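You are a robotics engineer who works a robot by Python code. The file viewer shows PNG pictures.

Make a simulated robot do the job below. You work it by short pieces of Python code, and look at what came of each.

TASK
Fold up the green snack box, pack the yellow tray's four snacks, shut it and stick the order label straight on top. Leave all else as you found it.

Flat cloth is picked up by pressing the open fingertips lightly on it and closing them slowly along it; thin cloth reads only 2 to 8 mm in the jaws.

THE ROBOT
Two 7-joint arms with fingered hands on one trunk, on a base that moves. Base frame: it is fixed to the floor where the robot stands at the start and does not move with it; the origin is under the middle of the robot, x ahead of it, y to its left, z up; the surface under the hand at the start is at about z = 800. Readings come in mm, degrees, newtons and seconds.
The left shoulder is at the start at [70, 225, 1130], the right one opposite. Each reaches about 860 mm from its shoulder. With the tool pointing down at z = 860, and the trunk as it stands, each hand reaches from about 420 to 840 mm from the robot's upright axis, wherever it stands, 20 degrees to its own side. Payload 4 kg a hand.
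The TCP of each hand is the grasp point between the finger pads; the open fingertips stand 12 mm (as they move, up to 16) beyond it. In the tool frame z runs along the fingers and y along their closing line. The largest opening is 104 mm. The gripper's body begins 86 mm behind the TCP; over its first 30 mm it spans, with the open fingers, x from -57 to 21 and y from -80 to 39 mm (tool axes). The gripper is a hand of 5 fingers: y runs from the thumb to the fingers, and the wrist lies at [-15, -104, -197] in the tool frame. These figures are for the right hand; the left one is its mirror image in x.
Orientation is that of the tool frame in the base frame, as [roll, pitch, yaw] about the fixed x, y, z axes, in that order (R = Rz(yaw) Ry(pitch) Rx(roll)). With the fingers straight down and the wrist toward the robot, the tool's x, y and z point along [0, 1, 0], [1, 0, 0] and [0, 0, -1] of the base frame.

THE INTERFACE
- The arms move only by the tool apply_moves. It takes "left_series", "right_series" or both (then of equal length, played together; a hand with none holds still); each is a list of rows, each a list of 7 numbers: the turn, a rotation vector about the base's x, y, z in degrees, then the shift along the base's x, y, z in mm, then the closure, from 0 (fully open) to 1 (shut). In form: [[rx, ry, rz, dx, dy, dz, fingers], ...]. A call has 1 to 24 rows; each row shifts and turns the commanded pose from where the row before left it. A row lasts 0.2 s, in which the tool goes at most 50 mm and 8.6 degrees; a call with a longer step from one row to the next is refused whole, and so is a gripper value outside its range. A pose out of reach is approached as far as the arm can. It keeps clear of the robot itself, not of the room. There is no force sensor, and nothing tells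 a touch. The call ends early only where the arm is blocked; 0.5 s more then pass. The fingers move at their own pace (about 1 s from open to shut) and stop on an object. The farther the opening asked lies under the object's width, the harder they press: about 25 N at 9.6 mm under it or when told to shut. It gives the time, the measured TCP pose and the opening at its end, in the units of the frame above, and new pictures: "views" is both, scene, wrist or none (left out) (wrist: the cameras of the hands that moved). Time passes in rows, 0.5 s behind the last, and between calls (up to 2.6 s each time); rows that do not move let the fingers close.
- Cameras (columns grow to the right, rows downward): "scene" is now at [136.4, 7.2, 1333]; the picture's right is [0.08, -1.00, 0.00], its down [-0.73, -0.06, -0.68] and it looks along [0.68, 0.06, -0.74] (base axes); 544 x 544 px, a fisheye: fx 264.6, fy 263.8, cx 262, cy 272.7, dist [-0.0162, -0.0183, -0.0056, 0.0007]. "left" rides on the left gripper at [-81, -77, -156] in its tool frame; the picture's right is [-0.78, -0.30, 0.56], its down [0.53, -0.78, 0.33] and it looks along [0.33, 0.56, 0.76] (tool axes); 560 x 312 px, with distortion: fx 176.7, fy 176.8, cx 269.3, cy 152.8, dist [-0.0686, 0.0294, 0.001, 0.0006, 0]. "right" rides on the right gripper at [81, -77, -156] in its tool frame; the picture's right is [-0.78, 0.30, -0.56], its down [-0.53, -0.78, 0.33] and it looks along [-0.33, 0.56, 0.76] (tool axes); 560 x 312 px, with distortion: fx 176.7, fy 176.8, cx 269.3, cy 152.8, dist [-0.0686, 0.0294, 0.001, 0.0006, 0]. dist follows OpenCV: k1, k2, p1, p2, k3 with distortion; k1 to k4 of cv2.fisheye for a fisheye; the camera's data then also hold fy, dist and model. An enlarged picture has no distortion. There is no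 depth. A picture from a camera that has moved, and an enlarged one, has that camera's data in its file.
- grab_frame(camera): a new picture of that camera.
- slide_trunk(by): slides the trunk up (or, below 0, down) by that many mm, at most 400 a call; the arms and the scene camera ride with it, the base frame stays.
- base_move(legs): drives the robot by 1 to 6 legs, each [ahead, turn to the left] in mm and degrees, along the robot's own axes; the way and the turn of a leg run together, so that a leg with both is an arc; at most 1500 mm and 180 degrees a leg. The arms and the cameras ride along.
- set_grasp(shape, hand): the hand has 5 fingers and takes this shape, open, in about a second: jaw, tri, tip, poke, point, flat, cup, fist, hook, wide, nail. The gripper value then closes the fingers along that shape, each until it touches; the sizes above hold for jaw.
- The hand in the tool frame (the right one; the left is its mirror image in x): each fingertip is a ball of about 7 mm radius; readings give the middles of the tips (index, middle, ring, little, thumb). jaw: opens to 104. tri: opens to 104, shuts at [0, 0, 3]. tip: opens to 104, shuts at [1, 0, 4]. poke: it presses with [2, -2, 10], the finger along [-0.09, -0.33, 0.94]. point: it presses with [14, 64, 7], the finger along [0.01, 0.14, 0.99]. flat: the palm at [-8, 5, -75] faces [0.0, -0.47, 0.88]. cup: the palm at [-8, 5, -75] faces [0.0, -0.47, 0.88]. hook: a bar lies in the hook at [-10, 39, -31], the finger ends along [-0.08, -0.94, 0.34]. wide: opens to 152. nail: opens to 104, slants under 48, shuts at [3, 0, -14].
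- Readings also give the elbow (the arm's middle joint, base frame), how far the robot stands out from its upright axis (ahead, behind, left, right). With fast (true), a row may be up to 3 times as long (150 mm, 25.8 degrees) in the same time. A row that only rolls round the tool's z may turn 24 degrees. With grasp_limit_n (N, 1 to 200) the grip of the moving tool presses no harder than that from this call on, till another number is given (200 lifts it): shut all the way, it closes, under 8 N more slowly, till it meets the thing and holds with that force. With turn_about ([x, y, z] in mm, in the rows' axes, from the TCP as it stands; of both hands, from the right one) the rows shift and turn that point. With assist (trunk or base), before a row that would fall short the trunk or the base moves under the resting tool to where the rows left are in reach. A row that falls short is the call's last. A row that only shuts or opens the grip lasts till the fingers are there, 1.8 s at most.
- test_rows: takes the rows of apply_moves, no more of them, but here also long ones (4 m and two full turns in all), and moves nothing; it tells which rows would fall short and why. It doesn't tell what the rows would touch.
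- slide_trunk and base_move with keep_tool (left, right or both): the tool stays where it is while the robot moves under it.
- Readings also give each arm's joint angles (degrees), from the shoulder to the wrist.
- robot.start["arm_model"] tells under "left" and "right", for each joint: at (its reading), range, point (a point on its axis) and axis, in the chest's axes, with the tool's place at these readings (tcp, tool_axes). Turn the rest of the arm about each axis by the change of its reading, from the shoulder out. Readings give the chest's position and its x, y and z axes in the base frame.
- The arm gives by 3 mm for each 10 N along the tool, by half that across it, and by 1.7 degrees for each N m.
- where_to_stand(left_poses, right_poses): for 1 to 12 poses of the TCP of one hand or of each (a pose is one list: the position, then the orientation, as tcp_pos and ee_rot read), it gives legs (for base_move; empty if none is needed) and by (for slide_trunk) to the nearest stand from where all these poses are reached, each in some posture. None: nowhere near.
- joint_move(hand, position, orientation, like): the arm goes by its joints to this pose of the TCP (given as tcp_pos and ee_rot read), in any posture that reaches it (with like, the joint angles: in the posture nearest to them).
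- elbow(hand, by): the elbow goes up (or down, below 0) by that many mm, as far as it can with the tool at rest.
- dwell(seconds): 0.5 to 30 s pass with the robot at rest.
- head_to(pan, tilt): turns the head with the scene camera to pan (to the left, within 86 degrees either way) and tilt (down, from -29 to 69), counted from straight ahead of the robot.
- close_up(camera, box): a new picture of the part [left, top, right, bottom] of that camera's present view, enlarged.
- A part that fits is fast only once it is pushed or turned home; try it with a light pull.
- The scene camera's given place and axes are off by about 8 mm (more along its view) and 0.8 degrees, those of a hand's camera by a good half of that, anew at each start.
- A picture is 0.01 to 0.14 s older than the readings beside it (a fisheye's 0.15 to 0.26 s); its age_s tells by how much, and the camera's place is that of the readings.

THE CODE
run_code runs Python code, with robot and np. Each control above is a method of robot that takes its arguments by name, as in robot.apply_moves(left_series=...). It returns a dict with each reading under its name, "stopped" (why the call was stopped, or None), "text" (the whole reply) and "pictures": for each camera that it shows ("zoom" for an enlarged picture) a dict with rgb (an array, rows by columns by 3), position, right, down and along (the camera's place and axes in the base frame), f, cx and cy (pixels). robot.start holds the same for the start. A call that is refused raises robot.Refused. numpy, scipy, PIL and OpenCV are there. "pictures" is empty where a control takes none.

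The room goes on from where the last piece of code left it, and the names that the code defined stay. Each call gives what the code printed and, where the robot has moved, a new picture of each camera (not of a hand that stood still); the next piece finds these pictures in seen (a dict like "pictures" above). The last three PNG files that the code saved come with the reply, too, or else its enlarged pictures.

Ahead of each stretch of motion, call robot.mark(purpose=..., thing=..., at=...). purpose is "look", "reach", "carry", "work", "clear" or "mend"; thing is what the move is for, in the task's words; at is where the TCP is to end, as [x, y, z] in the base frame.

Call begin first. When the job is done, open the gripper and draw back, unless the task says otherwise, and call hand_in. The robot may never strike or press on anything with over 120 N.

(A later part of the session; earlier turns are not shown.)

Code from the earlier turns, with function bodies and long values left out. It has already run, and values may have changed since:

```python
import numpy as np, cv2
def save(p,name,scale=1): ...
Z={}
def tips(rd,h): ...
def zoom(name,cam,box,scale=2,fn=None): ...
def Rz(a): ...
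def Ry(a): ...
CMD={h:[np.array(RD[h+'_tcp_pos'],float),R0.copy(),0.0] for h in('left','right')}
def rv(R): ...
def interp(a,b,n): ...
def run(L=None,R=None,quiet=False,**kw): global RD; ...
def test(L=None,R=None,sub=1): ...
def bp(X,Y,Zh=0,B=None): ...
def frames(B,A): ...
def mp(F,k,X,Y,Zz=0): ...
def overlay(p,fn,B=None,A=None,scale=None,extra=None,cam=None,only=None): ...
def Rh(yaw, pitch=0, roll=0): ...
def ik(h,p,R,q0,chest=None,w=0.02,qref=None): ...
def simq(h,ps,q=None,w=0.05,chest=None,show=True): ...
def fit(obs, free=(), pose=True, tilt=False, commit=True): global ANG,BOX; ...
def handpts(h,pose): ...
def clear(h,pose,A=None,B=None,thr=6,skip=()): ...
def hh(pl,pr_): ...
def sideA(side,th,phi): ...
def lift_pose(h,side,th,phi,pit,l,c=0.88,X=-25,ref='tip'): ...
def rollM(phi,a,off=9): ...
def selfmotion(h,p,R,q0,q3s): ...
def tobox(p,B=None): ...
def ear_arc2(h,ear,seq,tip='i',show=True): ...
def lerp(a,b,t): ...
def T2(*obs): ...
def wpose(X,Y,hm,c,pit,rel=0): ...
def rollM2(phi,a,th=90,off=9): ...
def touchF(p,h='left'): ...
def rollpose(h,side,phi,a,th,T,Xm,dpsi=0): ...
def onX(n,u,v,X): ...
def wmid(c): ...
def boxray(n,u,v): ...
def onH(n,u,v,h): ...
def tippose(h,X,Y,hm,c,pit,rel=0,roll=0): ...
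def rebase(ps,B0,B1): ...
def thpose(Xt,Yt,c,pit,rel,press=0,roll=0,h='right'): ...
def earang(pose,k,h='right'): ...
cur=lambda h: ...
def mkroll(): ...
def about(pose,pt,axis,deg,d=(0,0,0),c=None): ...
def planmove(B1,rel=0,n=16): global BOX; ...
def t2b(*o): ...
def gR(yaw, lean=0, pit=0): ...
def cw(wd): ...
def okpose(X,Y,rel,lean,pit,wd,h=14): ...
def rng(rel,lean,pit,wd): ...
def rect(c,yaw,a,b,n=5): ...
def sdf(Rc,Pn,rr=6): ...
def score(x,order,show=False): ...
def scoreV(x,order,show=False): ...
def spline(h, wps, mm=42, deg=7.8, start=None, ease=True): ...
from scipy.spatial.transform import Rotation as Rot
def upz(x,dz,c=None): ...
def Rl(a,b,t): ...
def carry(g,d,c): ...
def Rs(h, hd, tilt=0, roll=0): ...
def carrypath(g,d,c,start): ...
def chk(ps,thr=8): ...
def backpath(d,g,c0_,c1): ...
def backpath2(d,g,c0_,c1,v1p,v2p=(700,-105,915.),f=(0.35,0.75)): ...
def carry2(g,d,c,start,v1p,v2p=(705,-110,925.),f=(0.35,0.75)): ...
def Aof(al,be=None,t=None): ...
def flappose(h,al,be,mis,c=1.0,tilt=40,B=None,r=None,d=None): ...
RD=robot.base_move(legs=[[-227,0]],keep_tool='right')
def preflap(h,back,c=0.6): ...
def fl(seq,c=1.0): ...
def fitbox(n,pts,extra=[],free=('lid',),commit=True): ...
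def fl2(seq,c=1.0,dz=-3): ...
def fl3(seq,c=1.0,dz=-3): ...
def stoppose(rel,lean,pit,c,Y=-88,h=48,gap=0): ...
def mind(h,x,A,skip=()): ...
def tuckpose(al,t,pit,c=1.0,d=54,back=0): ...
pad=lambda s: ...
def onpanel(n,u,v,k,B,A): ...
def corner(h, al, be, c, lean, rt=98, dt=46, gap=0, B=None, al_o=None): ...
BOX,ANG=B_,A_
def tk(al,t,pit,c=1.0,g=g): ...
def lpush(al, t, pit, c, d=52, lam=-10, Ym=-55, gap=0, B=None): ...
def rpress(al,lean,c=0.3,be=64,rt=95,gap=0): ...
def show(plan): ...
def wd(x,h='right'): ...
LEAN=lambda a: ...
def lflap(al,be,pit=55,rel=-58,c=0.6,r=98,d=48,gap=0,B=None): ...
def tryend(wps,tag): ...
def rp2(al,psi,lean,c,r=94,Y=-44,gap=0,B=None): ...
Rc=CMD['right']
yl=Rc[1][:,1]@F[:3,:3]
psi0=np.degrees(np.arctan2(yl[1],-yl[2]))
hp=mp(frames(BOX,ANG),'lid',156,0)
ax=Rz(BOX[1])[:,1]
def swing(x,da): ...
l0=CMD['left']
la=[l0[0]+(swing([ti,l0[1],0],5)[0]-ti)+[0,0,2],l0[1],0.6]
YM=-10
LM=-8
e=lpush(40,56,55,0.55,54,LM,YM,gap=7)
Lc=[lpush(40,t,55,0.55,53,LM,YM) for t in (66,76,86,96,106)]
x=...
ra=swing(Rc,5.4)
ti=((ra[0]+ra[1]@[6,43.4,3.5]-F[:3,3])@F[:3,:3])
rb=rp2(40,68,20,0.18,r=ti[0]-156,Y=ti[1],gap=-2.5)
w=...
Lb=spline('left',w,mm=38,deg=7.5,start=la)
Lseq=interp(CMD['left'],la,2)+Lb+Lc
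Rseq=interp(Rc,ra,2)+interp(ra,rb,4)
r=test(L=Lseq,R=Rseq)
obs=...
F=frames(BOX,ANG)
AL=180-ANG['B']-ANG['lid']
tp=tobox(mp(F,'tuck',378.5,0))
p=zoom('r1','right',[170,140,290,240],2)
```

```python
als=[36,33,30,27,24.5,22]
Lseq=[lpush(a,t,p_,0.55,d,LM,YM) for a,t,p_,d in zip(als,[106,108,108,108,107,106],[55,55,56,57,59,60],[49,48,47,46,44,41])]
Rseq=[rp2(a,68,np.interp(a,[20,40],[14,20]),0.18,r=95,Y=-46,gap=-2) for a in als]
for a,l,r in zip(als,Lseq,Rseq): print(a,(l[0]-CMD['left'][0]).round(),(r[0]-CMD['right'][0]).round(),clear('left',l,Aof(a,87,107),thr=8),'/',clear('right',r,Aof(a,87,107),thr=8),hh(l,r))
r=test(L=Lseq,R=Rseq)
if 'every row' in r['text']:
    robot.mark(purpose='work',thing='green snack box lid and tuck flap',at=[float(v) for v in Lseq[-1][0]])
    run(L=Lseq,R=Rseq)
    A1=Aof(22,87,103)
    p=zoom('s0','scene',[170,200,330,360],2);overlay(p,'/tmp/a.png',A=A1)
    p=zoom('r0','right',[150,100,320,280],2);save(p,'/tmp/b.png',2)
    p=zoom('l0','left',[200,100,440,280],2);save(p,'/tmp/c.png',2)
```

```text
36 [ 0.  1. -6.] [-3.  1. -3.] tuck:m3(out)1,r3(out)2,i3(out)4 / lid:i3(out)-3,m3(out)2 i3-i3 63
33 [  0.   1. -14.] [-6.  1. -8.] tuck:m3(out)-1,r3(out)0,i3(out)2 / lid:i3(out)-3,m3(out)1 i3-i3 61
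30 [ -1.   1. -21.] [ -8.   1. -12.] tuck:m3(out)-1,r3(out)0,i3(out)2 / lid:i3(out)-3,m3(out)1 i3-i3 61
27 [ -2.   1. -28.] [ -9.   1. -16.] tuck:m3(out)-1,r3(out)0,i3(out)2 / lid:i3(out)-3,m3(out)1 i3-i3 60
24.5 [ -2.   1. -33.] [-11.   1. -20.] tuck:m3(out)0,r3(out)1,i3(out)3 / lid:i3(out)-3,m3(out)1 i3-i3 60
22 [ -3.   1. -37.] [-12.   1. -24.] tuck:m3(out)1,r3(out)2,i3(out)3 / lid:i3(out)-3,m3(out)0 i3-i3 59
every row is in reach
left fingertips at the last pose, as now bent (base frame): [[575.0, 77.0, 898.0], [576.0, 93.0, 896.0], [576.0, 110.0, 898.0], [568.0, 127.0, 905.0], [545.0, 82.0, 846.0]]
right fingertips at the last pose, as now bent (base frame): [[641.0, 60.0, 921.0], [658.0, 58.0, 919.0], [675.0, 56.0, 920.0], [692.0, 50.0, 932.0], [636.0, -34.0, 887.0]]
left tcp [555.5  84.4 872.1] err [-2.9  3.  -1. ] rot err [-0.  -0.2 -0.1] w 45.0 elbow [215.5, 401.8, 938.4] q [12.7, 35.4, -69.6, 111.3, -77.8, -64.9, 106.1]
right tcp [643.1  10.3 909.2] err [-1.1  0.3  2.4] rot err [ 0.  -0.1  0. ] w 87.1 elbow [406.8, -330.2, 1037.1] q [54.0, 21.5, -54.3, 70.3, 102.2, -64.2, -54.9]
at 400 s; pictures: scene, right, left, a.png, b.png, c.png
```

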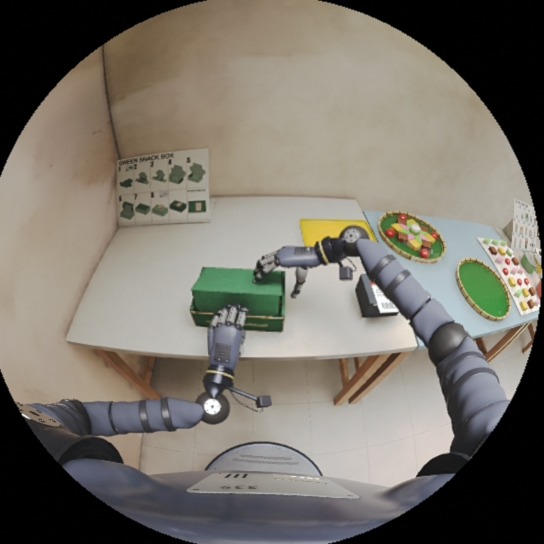

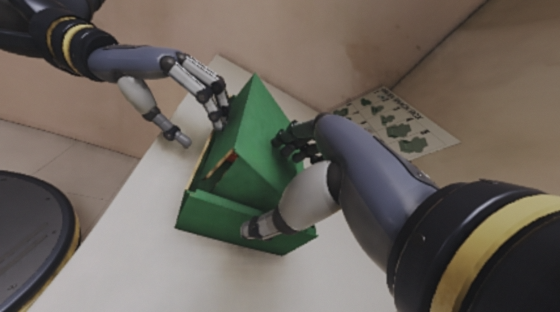

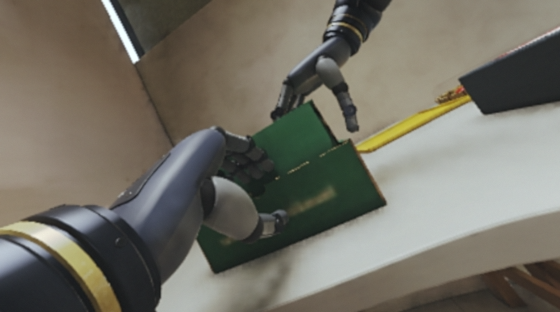

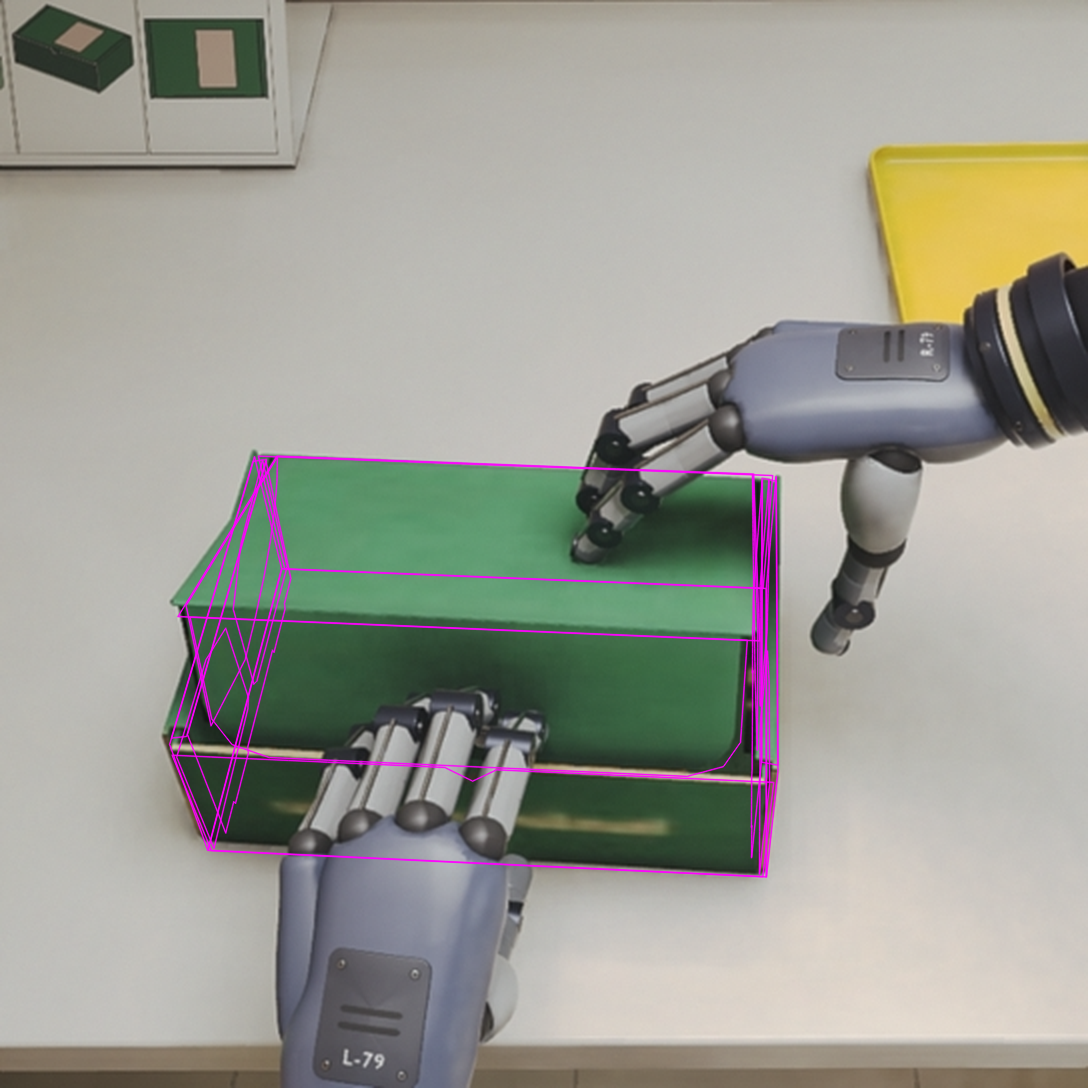

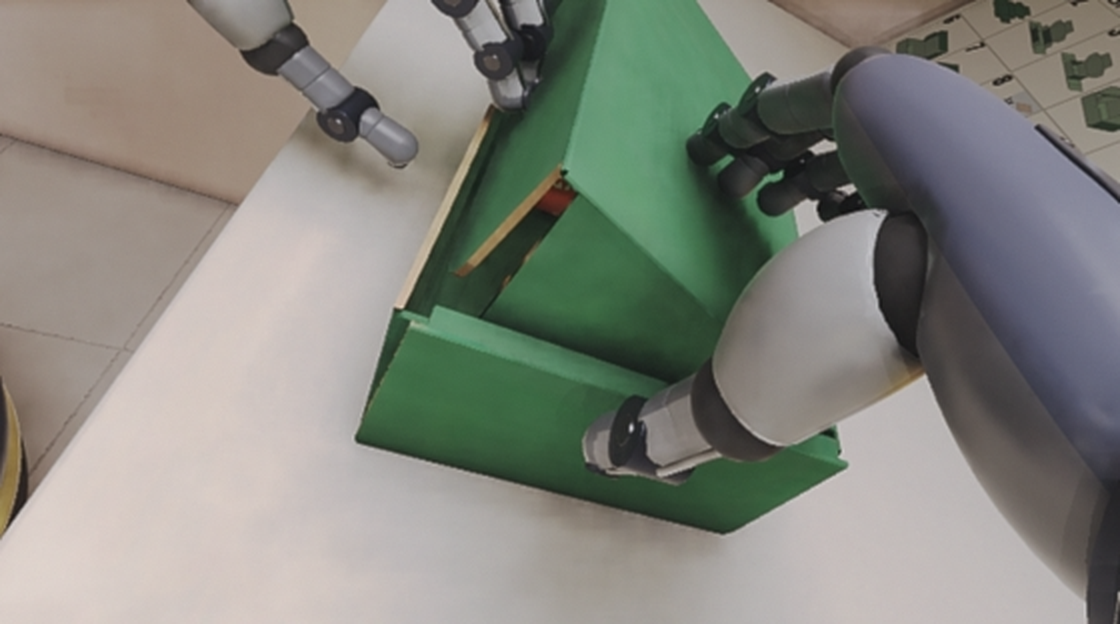

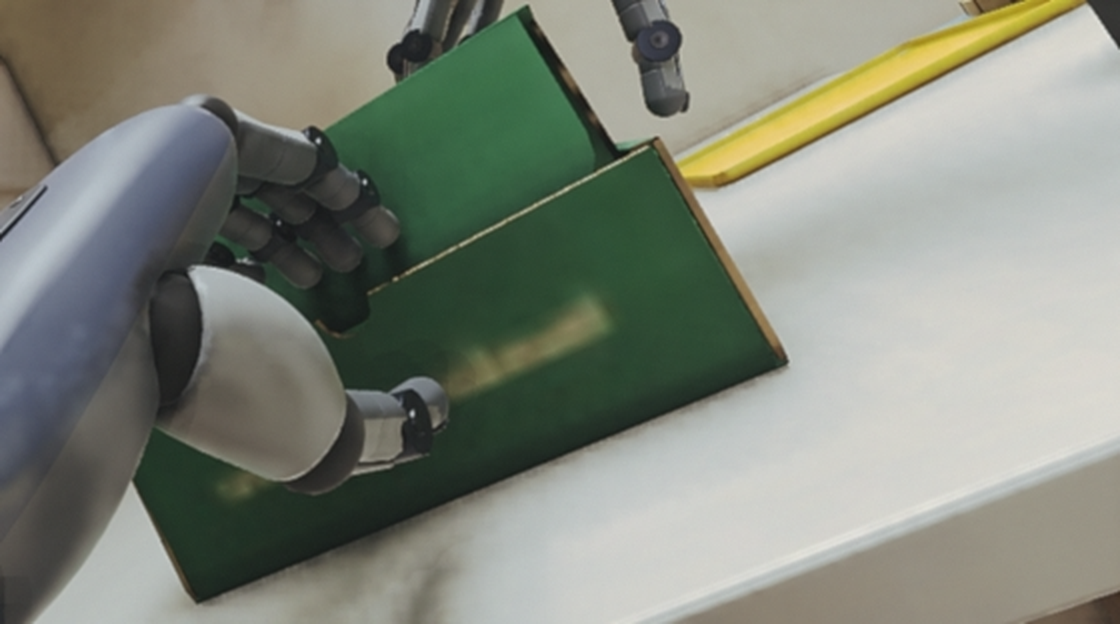

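```python
als=[20.5,18,14,10,6,3,0.5]
Rseq=[rp2(a,68,np.interp(a,[0,20],[9,14]),0.18,r=96,Y=-46,gap=-2) for a in als]
l0=CMD['left']
Lseq=spline('left',[[l0[0]+Rz(BOX[1])@[-14,2,5],l0[1],0.55],[l0[0]+Rz(BOX[1])@[-28,28,32],Rh(BOX[1],52)@Ry(LM),0.55]],mm=10)
for a,r in list(zip(als,Rseq))[-2:]: print(a,clear('right',r,Aof(a,87,88),thr=8))
r=test(L=Lseq,R=Rseq)
if 'every row' in r['text']:
    robot.mark(purpose='work',thing='green snack box lid',at=[float(v) for v in Rseq[-1][0]])
    run(L=Lseq,R=Rseq)
    A1=Aof(0,87,88)
    p=zoom('s0','scene',[170,220,330,380],2);overlay(p,'/tmp/a.png',A=A1,only=['base','F','lid'])
    p=zoom('r0','right',[150,100,320,280],2);save(p,'/tmp/b.png',2)
    p=zoom('l0','left',[180,100,460,312],2);save(p,'/tmp/c.png',2)
```

```text
3 lid:i3(out)-3,m3(out)-1,r3(out)6
0.5 lid:i3(out)-3,m3(out)-1,r3(out)5
every row is in reach
left fingertips at the last pose, as now bent (base frame): [[550.0, 104.0, 928.0], [551.0, 121.0, 926.0], [551.0, 137.0, 928.0], [543.0, 155.0, 936.0], [512.0, 109.0, 880.0]]
right fingertips at the last pose, as now bent (base frame): [[631.0, 62.0, 888.0], [648.0, 59.0, 889.0], [664.0, 57.0, 895.0], [677.0, 51.0, 911.0], [639.0, -34.0, 851.0]]
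left tcp [528.1 111.6 905.7] err [-1.6  3.   0.6] rot err [-0.  -0.3 -0.1] w 45.2 elbow [198.5, 438.8, 960.3] q [10.2, 43.4, -66.3, 126.7, -64.0, -65.6, 95.4]
right tcp [637.6  11.9 875.9] err [-2.6  1.8  3.1] rot err [ 0.1 -0.3 -0.1] w 87.0 elbow [379.7, -350.3, 1007.6] q [47.1, 25.1, -54.8, 79.2, 96.8, -53.1, -66.9]
at 402 s; pictures: scene, right, left, a.png, b.png, c.png
```

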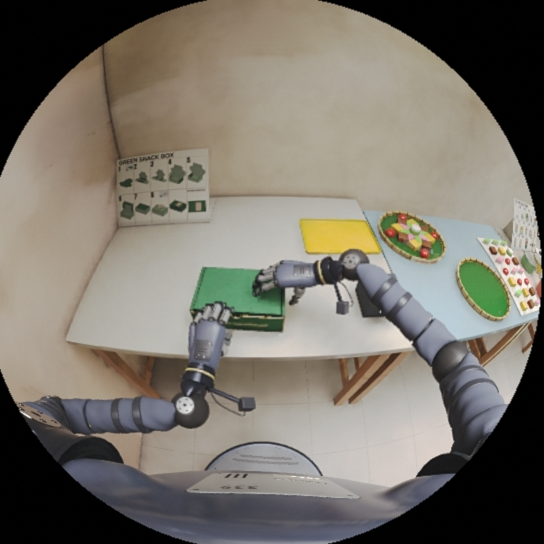

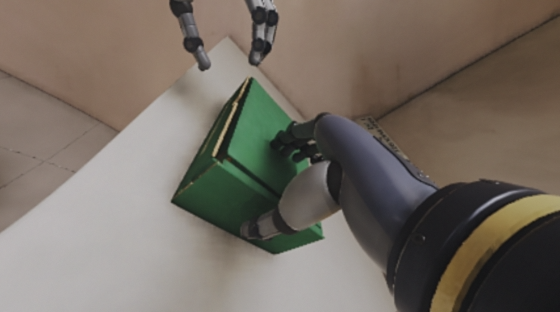

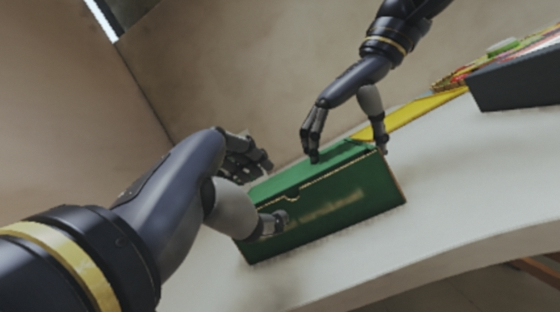

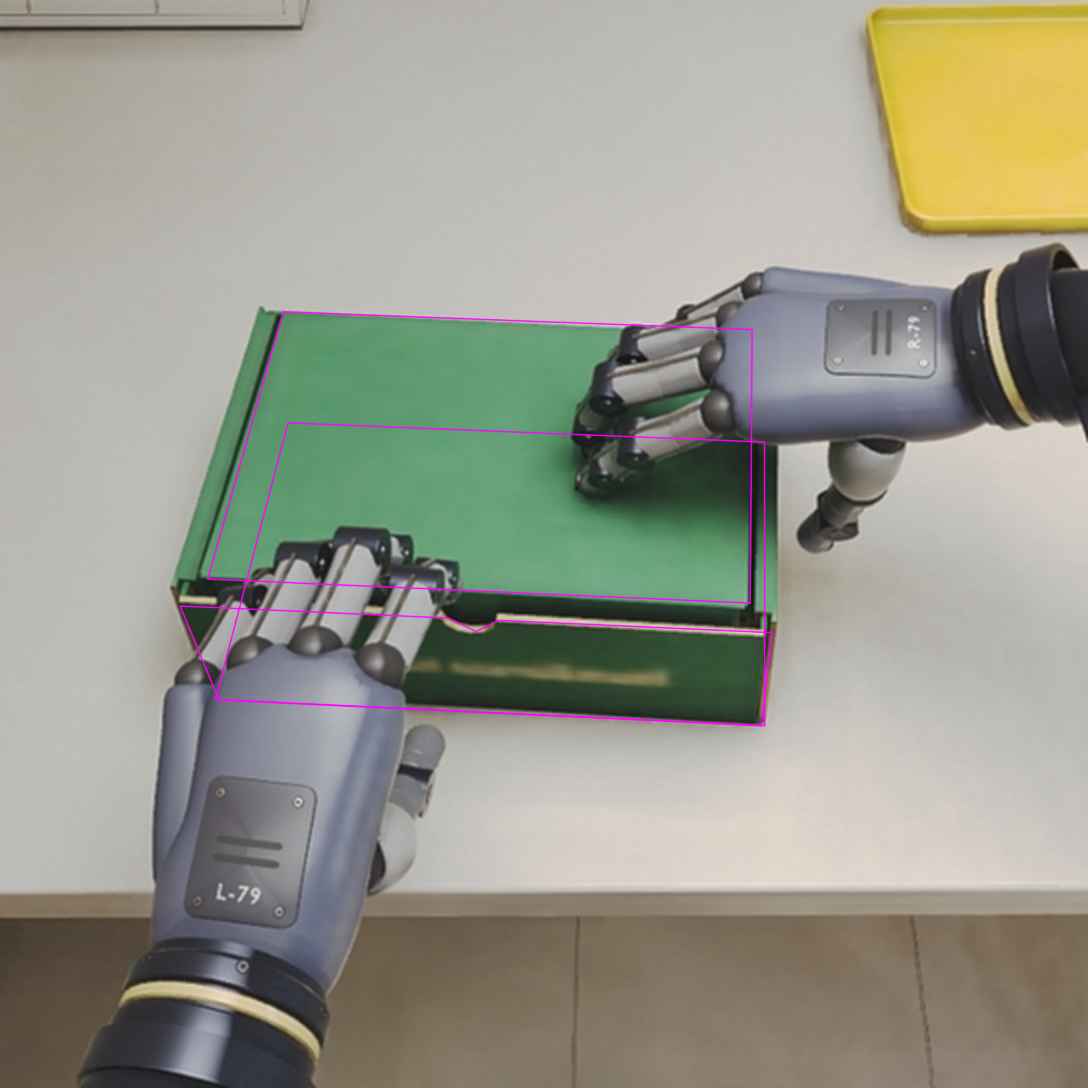

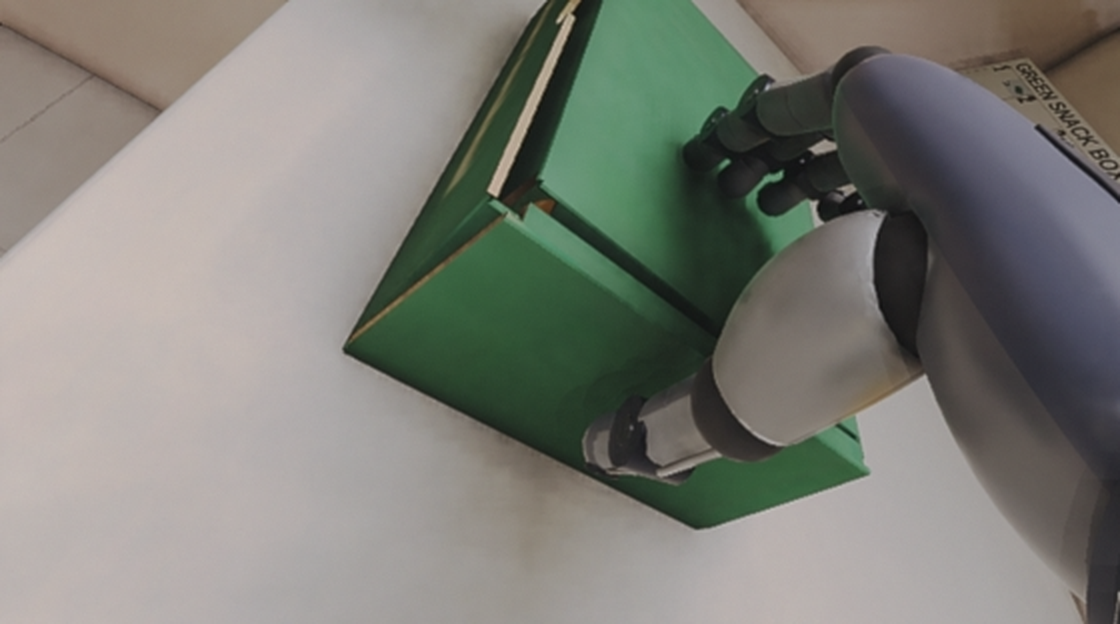

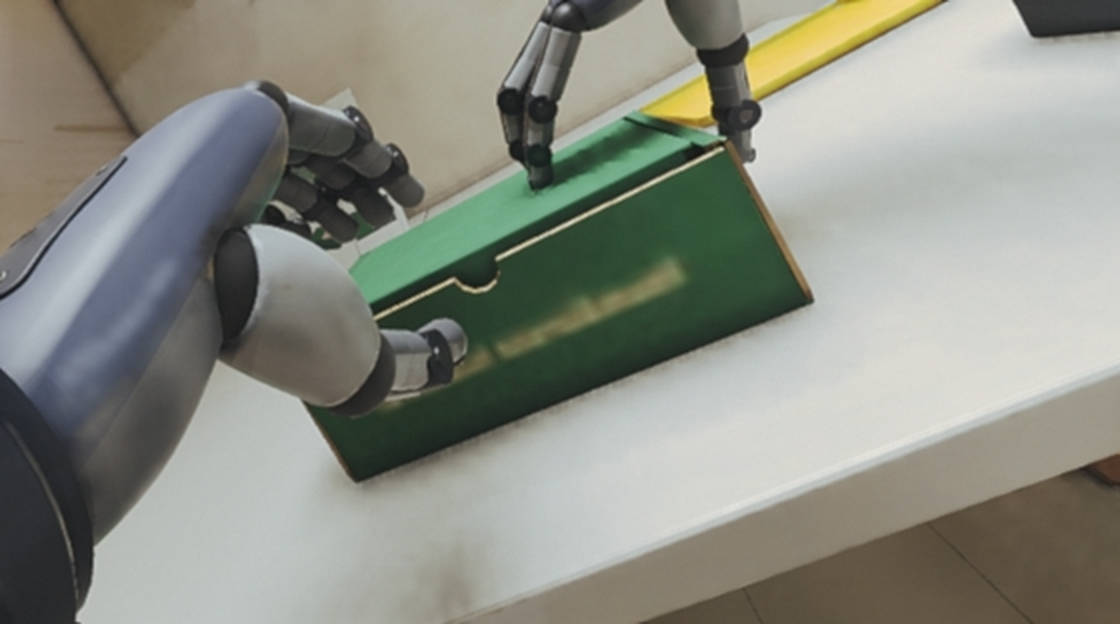

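```python
r0=CMD['right']
robot.mark(purpose='work',thing='green snack box lid',at=[float(v) for v in r0[0]-[0,0,6]])
run(R=[upz(r0,-3),upz(r0,-6)])
print(tips(RD,'right').round(1),RD['right_fingertips'])
p=zoom('r0','right',[190,100,310,220],2);save(p,'/tmp/b.png',2)
p=zoom('l0','left',[260,110,420,230],2);save(p,'/tmp/c.png',2)
```

```text
left tcp [528.  111.4 905.7] err [-1.7  2.8  0.6] rot err [-0.  -0.3 -0.1] w 45.2 elbow [200.6, 437.7, 960.0] q [10.2, 43.3, -66.3, 126.7, -64.1, -65.6, 95.4]
right tcp [638.6  10.  868.9] err [-1.6 -0.1  2.1] rot err [ 0.2 -0.2 -0.1] w 87.1 elbow [380.1, -346.8, 1008.6] q [46.5, 24.8, -54.6, 78.4, 97.1, -53.0, -68.1]
[[631.9  59.4 883.6]
 [649.   57.3 885.6]
 [665.5  54.4 890.9]
 [678.1  49.  907.1]
 [640.  -34.9 847.6]] [[6.3, 51.4, 4.1], [-11.0, 49.9, 4.0], [-28.1, 48.9, 0.5], [-43.1, 49.7, -14.5], [0.0, -49.6, 2.8]]
at 403 s; pictures: scene, right, b.png, c.png
```

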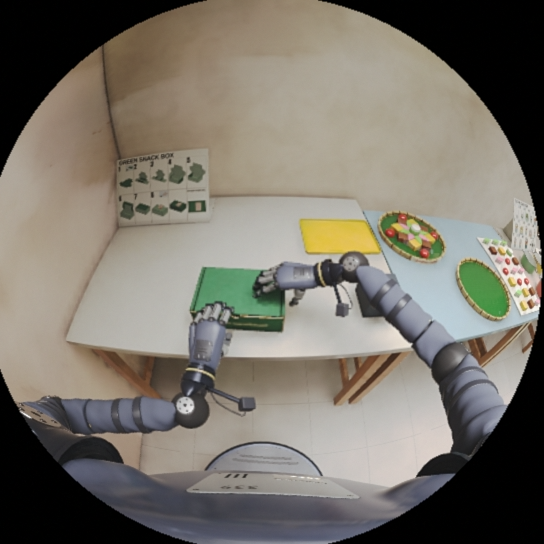

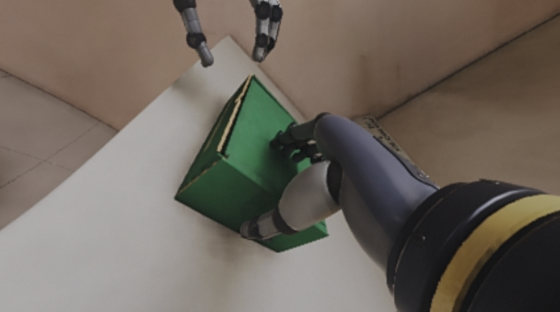

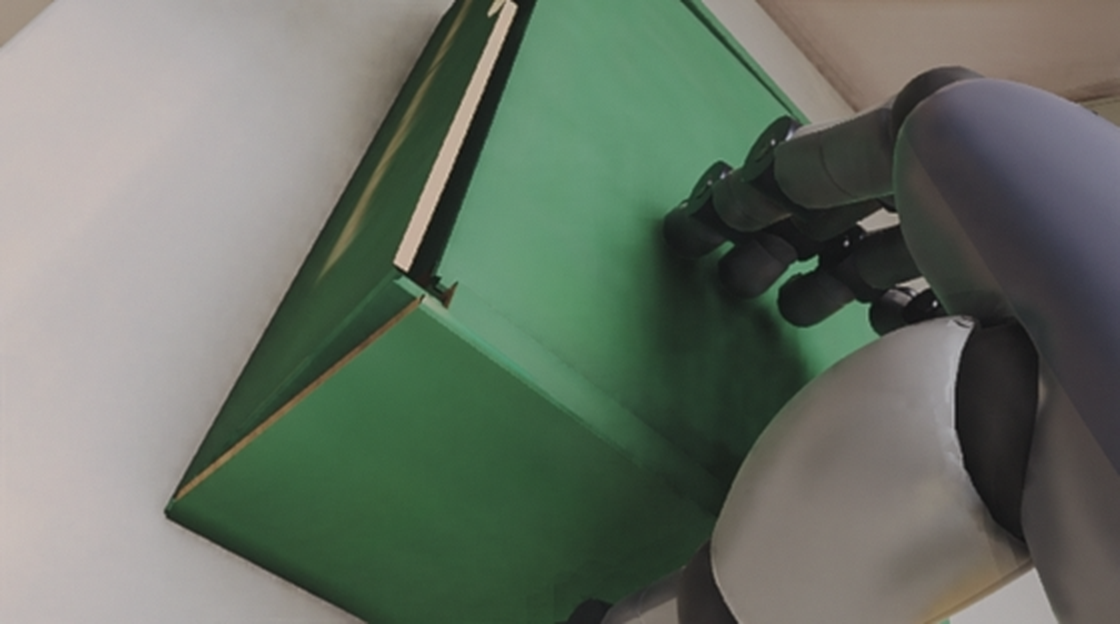

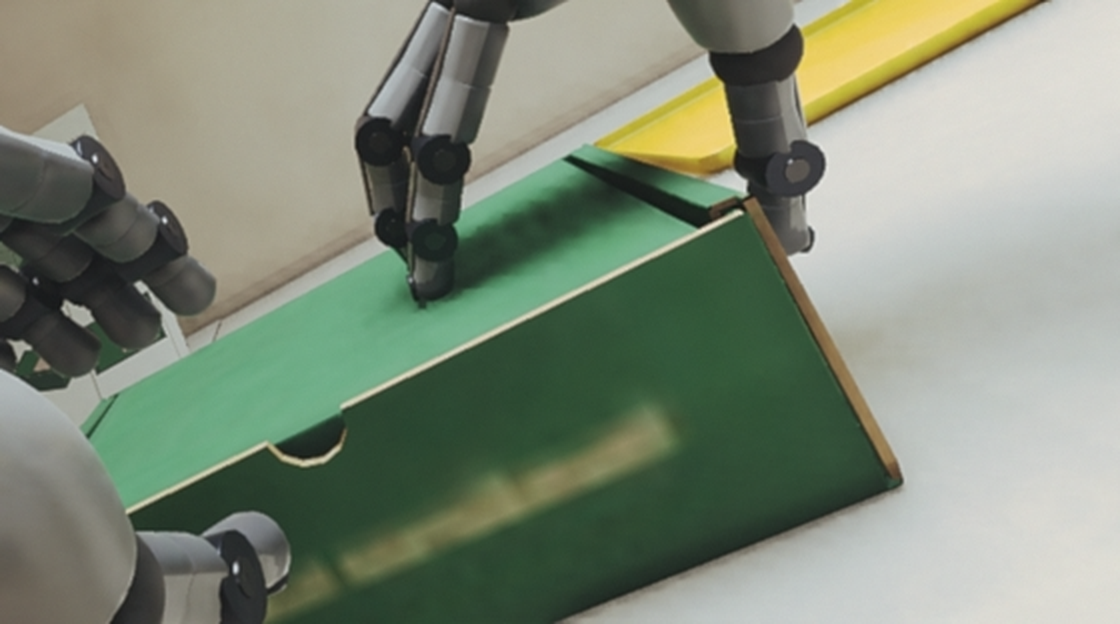

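```python
r0=CMD['right']
tgt=[r0[0]+[-8,-14,38],r0[1],0.2]
robot.mark(purpose='clear',thing='green snack box lid',at=[float(v) for v in tgt[0]])
run(R=[upz(r0,5),upz(r0,14),[r0[0]+[-3,-5,26],r0[1],0.19],tgt])
p=zoom('r0','right',[170,100,330,260],2);save(p,'/tmp/b.png',2)
p=zoom('l0','left',[260,110,420,230],2);save(p,'/tmp/c.png',2)
p=zoom('s0','scene',[170,220,330,380],2);overlay(p,'/tmp/a.png',A=Aof(0,87,88),only=['base','F','lid'])
```

```text
left tcp [528.4 111.7 905.5] err [-1.3  3.1  0.4] rot err [-0.  -0.3 -0.1] w 45.2 elbow [200.6, 437.7, 960.0] q [10.2, 43.3, -66.3, 126.8, -64.1, -65.6, 95.4]
right tcp [632.   -4.6 904.8] err [-0.2 -0.7  0. ] rot err [-0.  -0.  -0.1] w 82.3 elbow [379.6, -365.2, 1019.4] q [48.2, 28.5, -53.6, 84.7, 96.6, -55.0, -62.4]
at 404 s; pictures: scene, right, b.png, c.png, a.png
```

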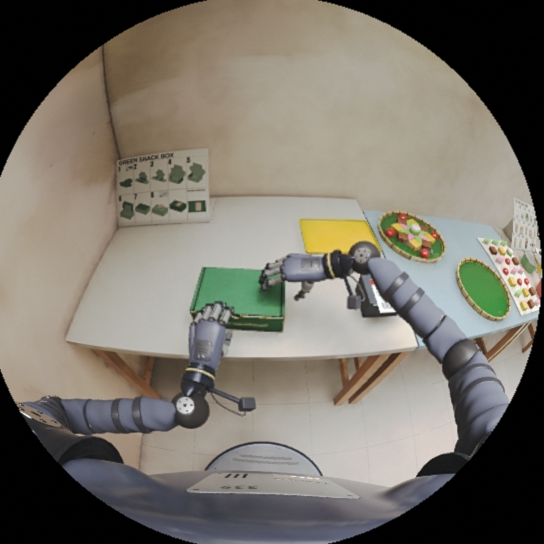

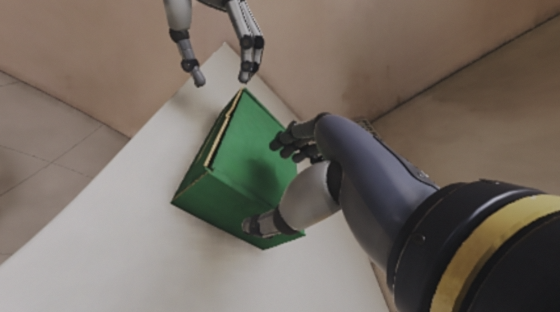

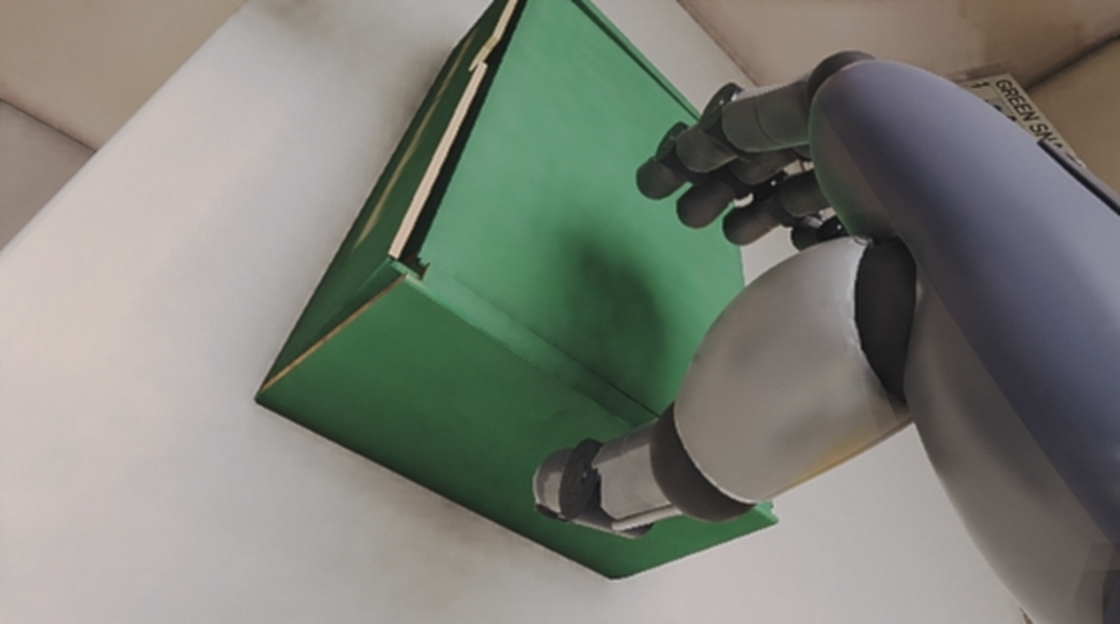

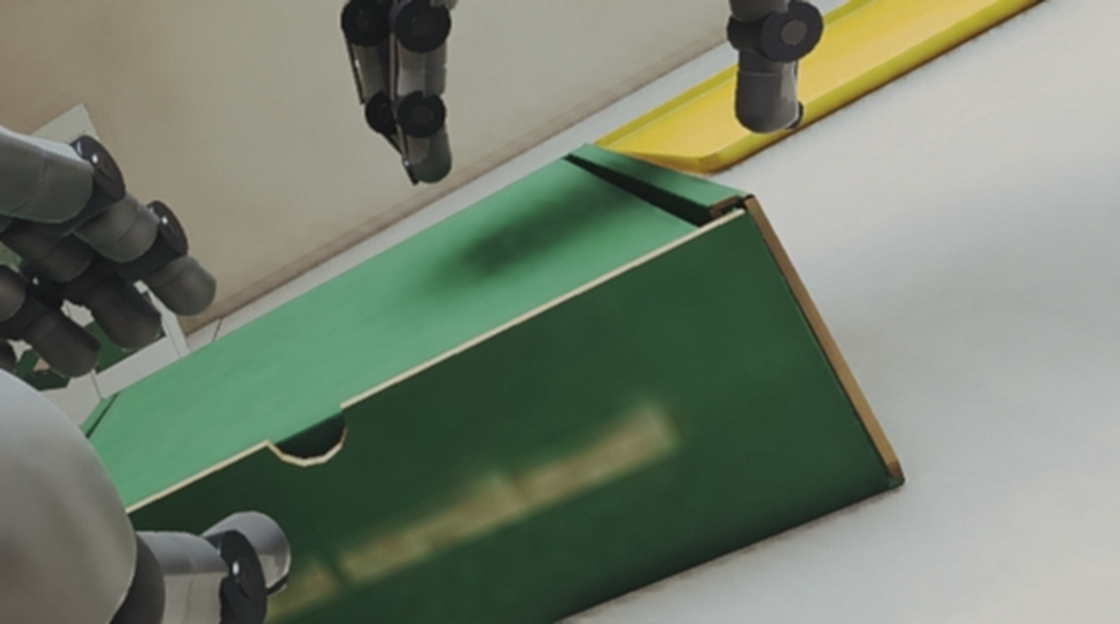

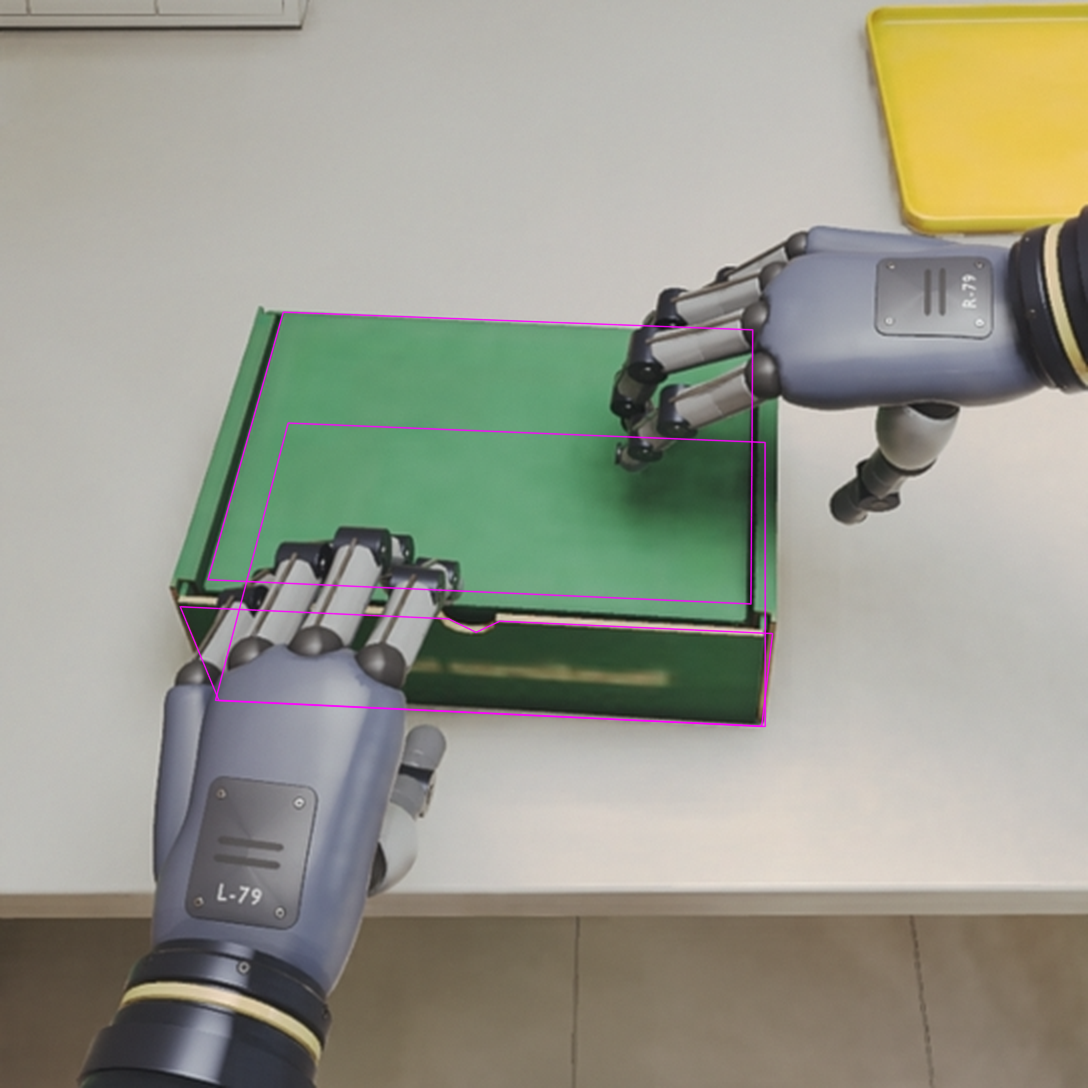

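```python
p=zoom('card','scene',[160,186,212,226],2,'/tmp/a.png')
p=zoom('lab','scene',[345,265,415,335],2,'/tmp/b.png')
p=zoom('l1','left',[420,30,560,140],2,'/tmp/c.png')
print([k for k in Z])
```

```text
['L1', 'S1', 'S2', 'R1', 'S3', 'S4', 'R2', 'L2', 'R3', 'S5', 'S6', 'S7', 'L3', 'L4', 'S8', 's', 'l', 't', 'r', 'l2', 'l3', 's3', 'r2', 's2', 'r3', 'r4', 'r5', 'l4', 's0', 's1', 's4', 's5', 'l5', 's6', 's7', 'l7', 's8', 's9', 'r9', 's10', 'r10', 's11', 'r11', 's12', 'r12', 'r13', 'l13', 'r13b', 'r14', 's15', 'r15', 'l15', 'r15b', 'l16', 'r16', 'l17', 'r17', 'r17b', 'l17b', 't1', 'card', 's18', 'rt1', 'rl1', 'lc1', 'sl1', 't2', 'rt2', 's19', 'rk', 'rp', 'sp', 's20', 's21', 's22', 's23', 'r23', 'r23b', 's23b', 's24', 'l24', 'r24', 'l25', 'r25', 's26', 'r26', 's27', 'r27', 'l27', 's28', 'r28', 'l28', 's29', 'r29', 's30', 'r30', 'l30', 'r31', 'r32', 'r33', 'r34', 'l33', 's35', 'l35', 'r35', 'l0', 'r0', 'l1', 'r1', 'lab']
at 404 s; pictures: a.png, b.png, c.png
```

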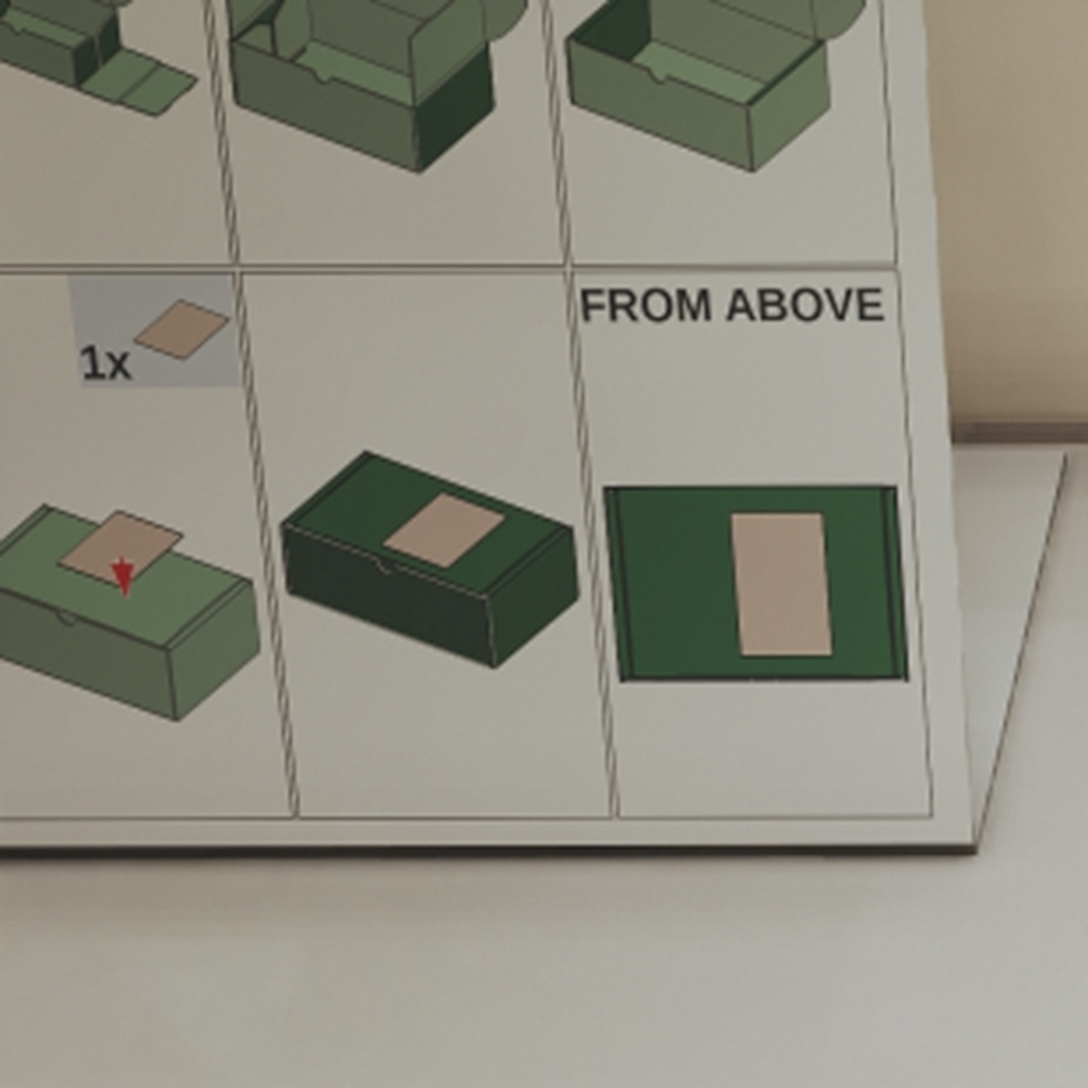

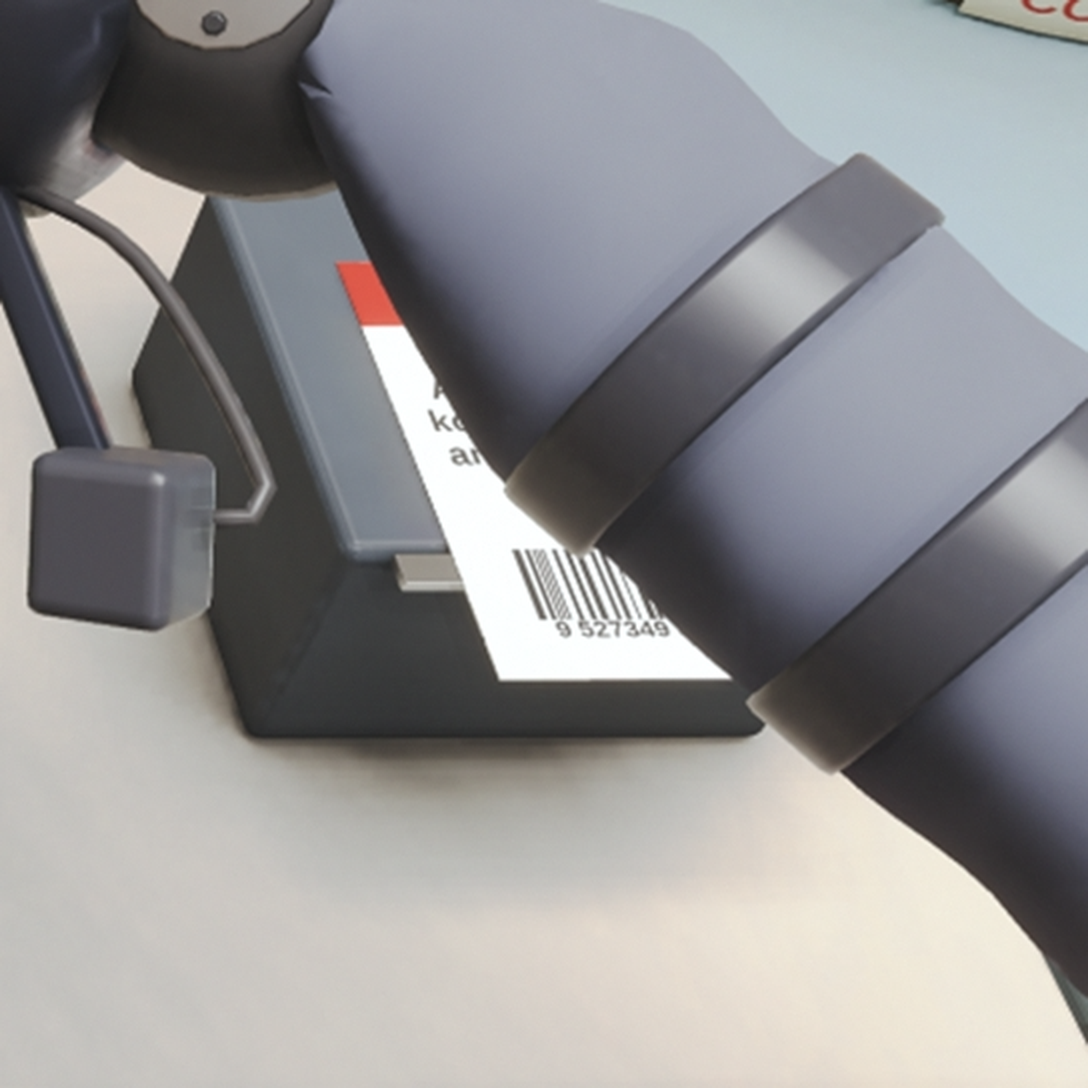

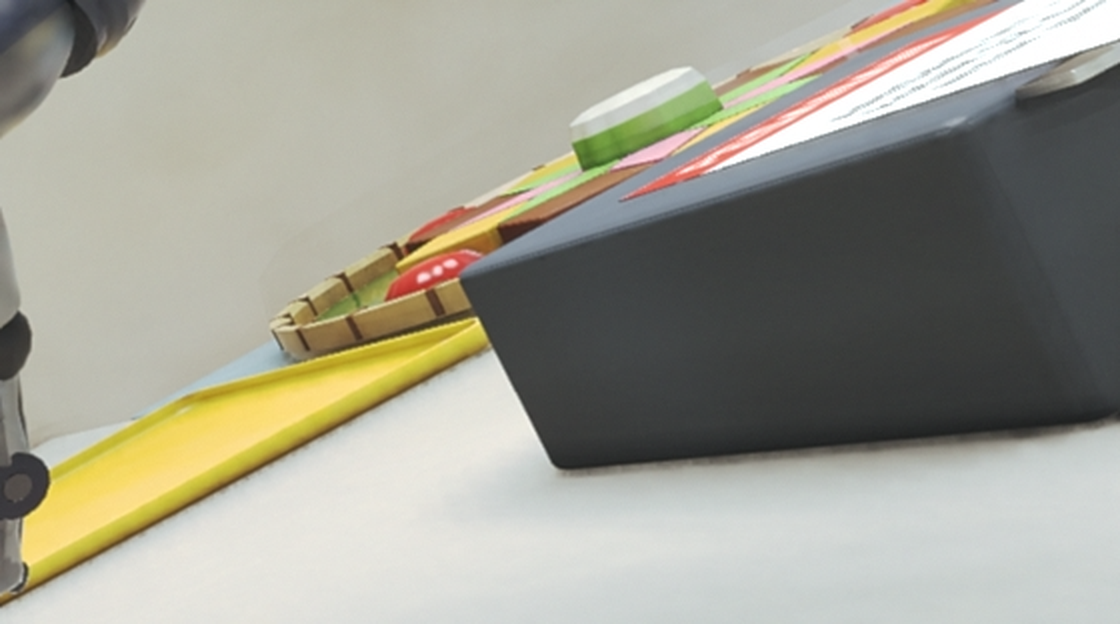

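```python
ANG.update(lid=92.6,tuck=84,dL=87,dR=87)
BL,BR,TL,TR=[np.array(v+(875.,)) for v in [(602.4,-270.3),(608.2,-345.3),(715.8,-260.1),(722.3,-336.3)]]
LY=4.75;ux=Rz(LY)[:,0];uy=Rz(LY)[:,1];NE=(BL+BR)/2
def dispclear(h,x):
    N,Q,r=handpts(h,x);L=(Q-NE)@Rz(LY)
    lo=np.array([32,-62,-75]);hi=np.array([150,68,0]);d=np.linalg.norm(np.maximum(0,np.maximum(lo-L,L-hi)),axis=1)-r
    lo=np.array([0,-38,-1]);hi=np.array([115,38,0]);d2=np.linalg.norm(np.maximum(0,np.maximum(lo-L,L-hi)),axis=1)-r
    return 'disp %s %.0f label %s %.0f'%(N[d.argmin()],d.min(),N[d2.argmin()],d2.min())
for pit in (90,84,78):
    G=[NE+ux*9,Rh(LY,pit),0.65];PG=[NE-ux*35,G[1],0.65]
    r0=[CMD['right'][0],CMD['right'][1],0.0]
    w=[[np.array([600,-110,945.]),Rl(r0[1],G[1],0.35),0.3],[np.array([560,-240,915.]),Rl(r0[1],G[1],0.78),0.6],PG]
    S=spline('right',w,start=r0);print(pit,len(S))
    qs=simq('right',S+[G],show=False);print(np.array(qs)[[0,4,8,-2,-1]].round())
    print([round(ik('right',x[0],x[1],q)[1],1) for x,q in zip(S,qs)])
    print(clear('right',G,thr=40),dispclear('right',G))
for x in S: print(x[0].round(),clear('right',x,thr=15),dispclear('right',x),hh(CMD['left'],x))
```

```text
90 13
[[  43.   35.  -50.   93.   97.  -48.  -62.]
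 [   8.   44.  -24.  111.  110.  -25.  -82.]
 [ -17.   13.   11.  108.  131.  -41. -123.]
 [  -8.   -5.   28.   82.  150.  -63. -144.]
 [  -1.   -4.   27.   76.  149.  -61. -146.]]
[np.float64(0.0), np.float64(0.0), np.float64(0.0), np.float64(0.0), np.float64(0.0), np.float64(0.0), np.float64(0.0), np.float64(0.0), np.float64(0.0), np.float64(0.0), np.float64(0.0), np.float64(0.0), np.float64(0.0)]
TABLE:t0 24 disp t2 13 label t2 17
84 13
[[  43.   35.  -50.   93.   97.  -48.  -61.]
 [  11.   48.  -28.  112.  106.  -22.  -75.]
 [ -19.   15.    9.  111.  126.  -35. -116.]
 [ -11.   -6.   28.   89.  145.  -55. -139.]
 [  -4.   -5.   27.   83.  144.  -53. -141.]]
[np.float64(0.0), np.float64(0.0), np.float64(0.0), np.float64(0.0), np.float64(0.0), np.float64(0.0), np.float64(0.0), np.float64(0.0), np.float64(0.0), np.float64(0.0), np.float64(0.0), np.float64(0.0), np.float64(0.0)]
TABLE:t0 31 disp t2 16 label t2 17
78 13
[[  43.   35.  -50.   93.   96.  -49.  -60.]
 [  14.   51.  -32.  113.  101.  -19.  -67.]
 [ -19.   19.    7.  114.  121.  -29. -108.]
 [ -13.   -6.   27.   95.  139.  -47. -134.]
 [  -7.   -4.   26.   89.  138.  -45. -135.]]
[np.float64(0.0), np.float64(0.0), np.float64(0.0), np.float64(0.0), np.float64(0.0), np.float64(0.0), np.float64(0.0), np.float64(0.0), np.float64(0.0), np.float64(0.0), np.float64(0.0), np.float64(0.0), np.float64(0.0)]
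TABLE:t1 34 disp t2 18 label t2 17
[625. -27. 919.]  disp flange 140 label wrist 149 i3-i3 92
[618. -51. 931.]  disp t1 135 label flange 143 i3-i3 114
[611. -74. 939.]  disp t1 121 label flange 135 i3-i3 138
[604. -97. 944.]  disp t1 109 label t1 129 i2-i3 162
[ 597. -120.  945.]  disp t1 98 label t1 113 i2-i3 186
[ 588. -144.  942.]  disp t2 89 label t1 99 i2-i3 210
[ 578. -167.  938.]  disp t2 81 label t1 87 cam-cam 227
[ 570. -190.  931.]  disp t2 75 label t2 75 cam-cam 230
[ 563. -213.  924.]  disp t2 73 label t2 62 cam-cam 235
[ 560. -237.  916.]  disp t2 72 label t2 49 cam-cam 241
[ 561. -261.  906.]  disp t2 70 label t2 39 cam-cam 250
[ 564. -286.  892.]  disp m3 65 label t2 36 cam-cam 259
[ 570. -311.  875.]  disp m3 56 label m3 28 cam-cam 272
at 404 s; pictures: none, as the robot has not moved
```

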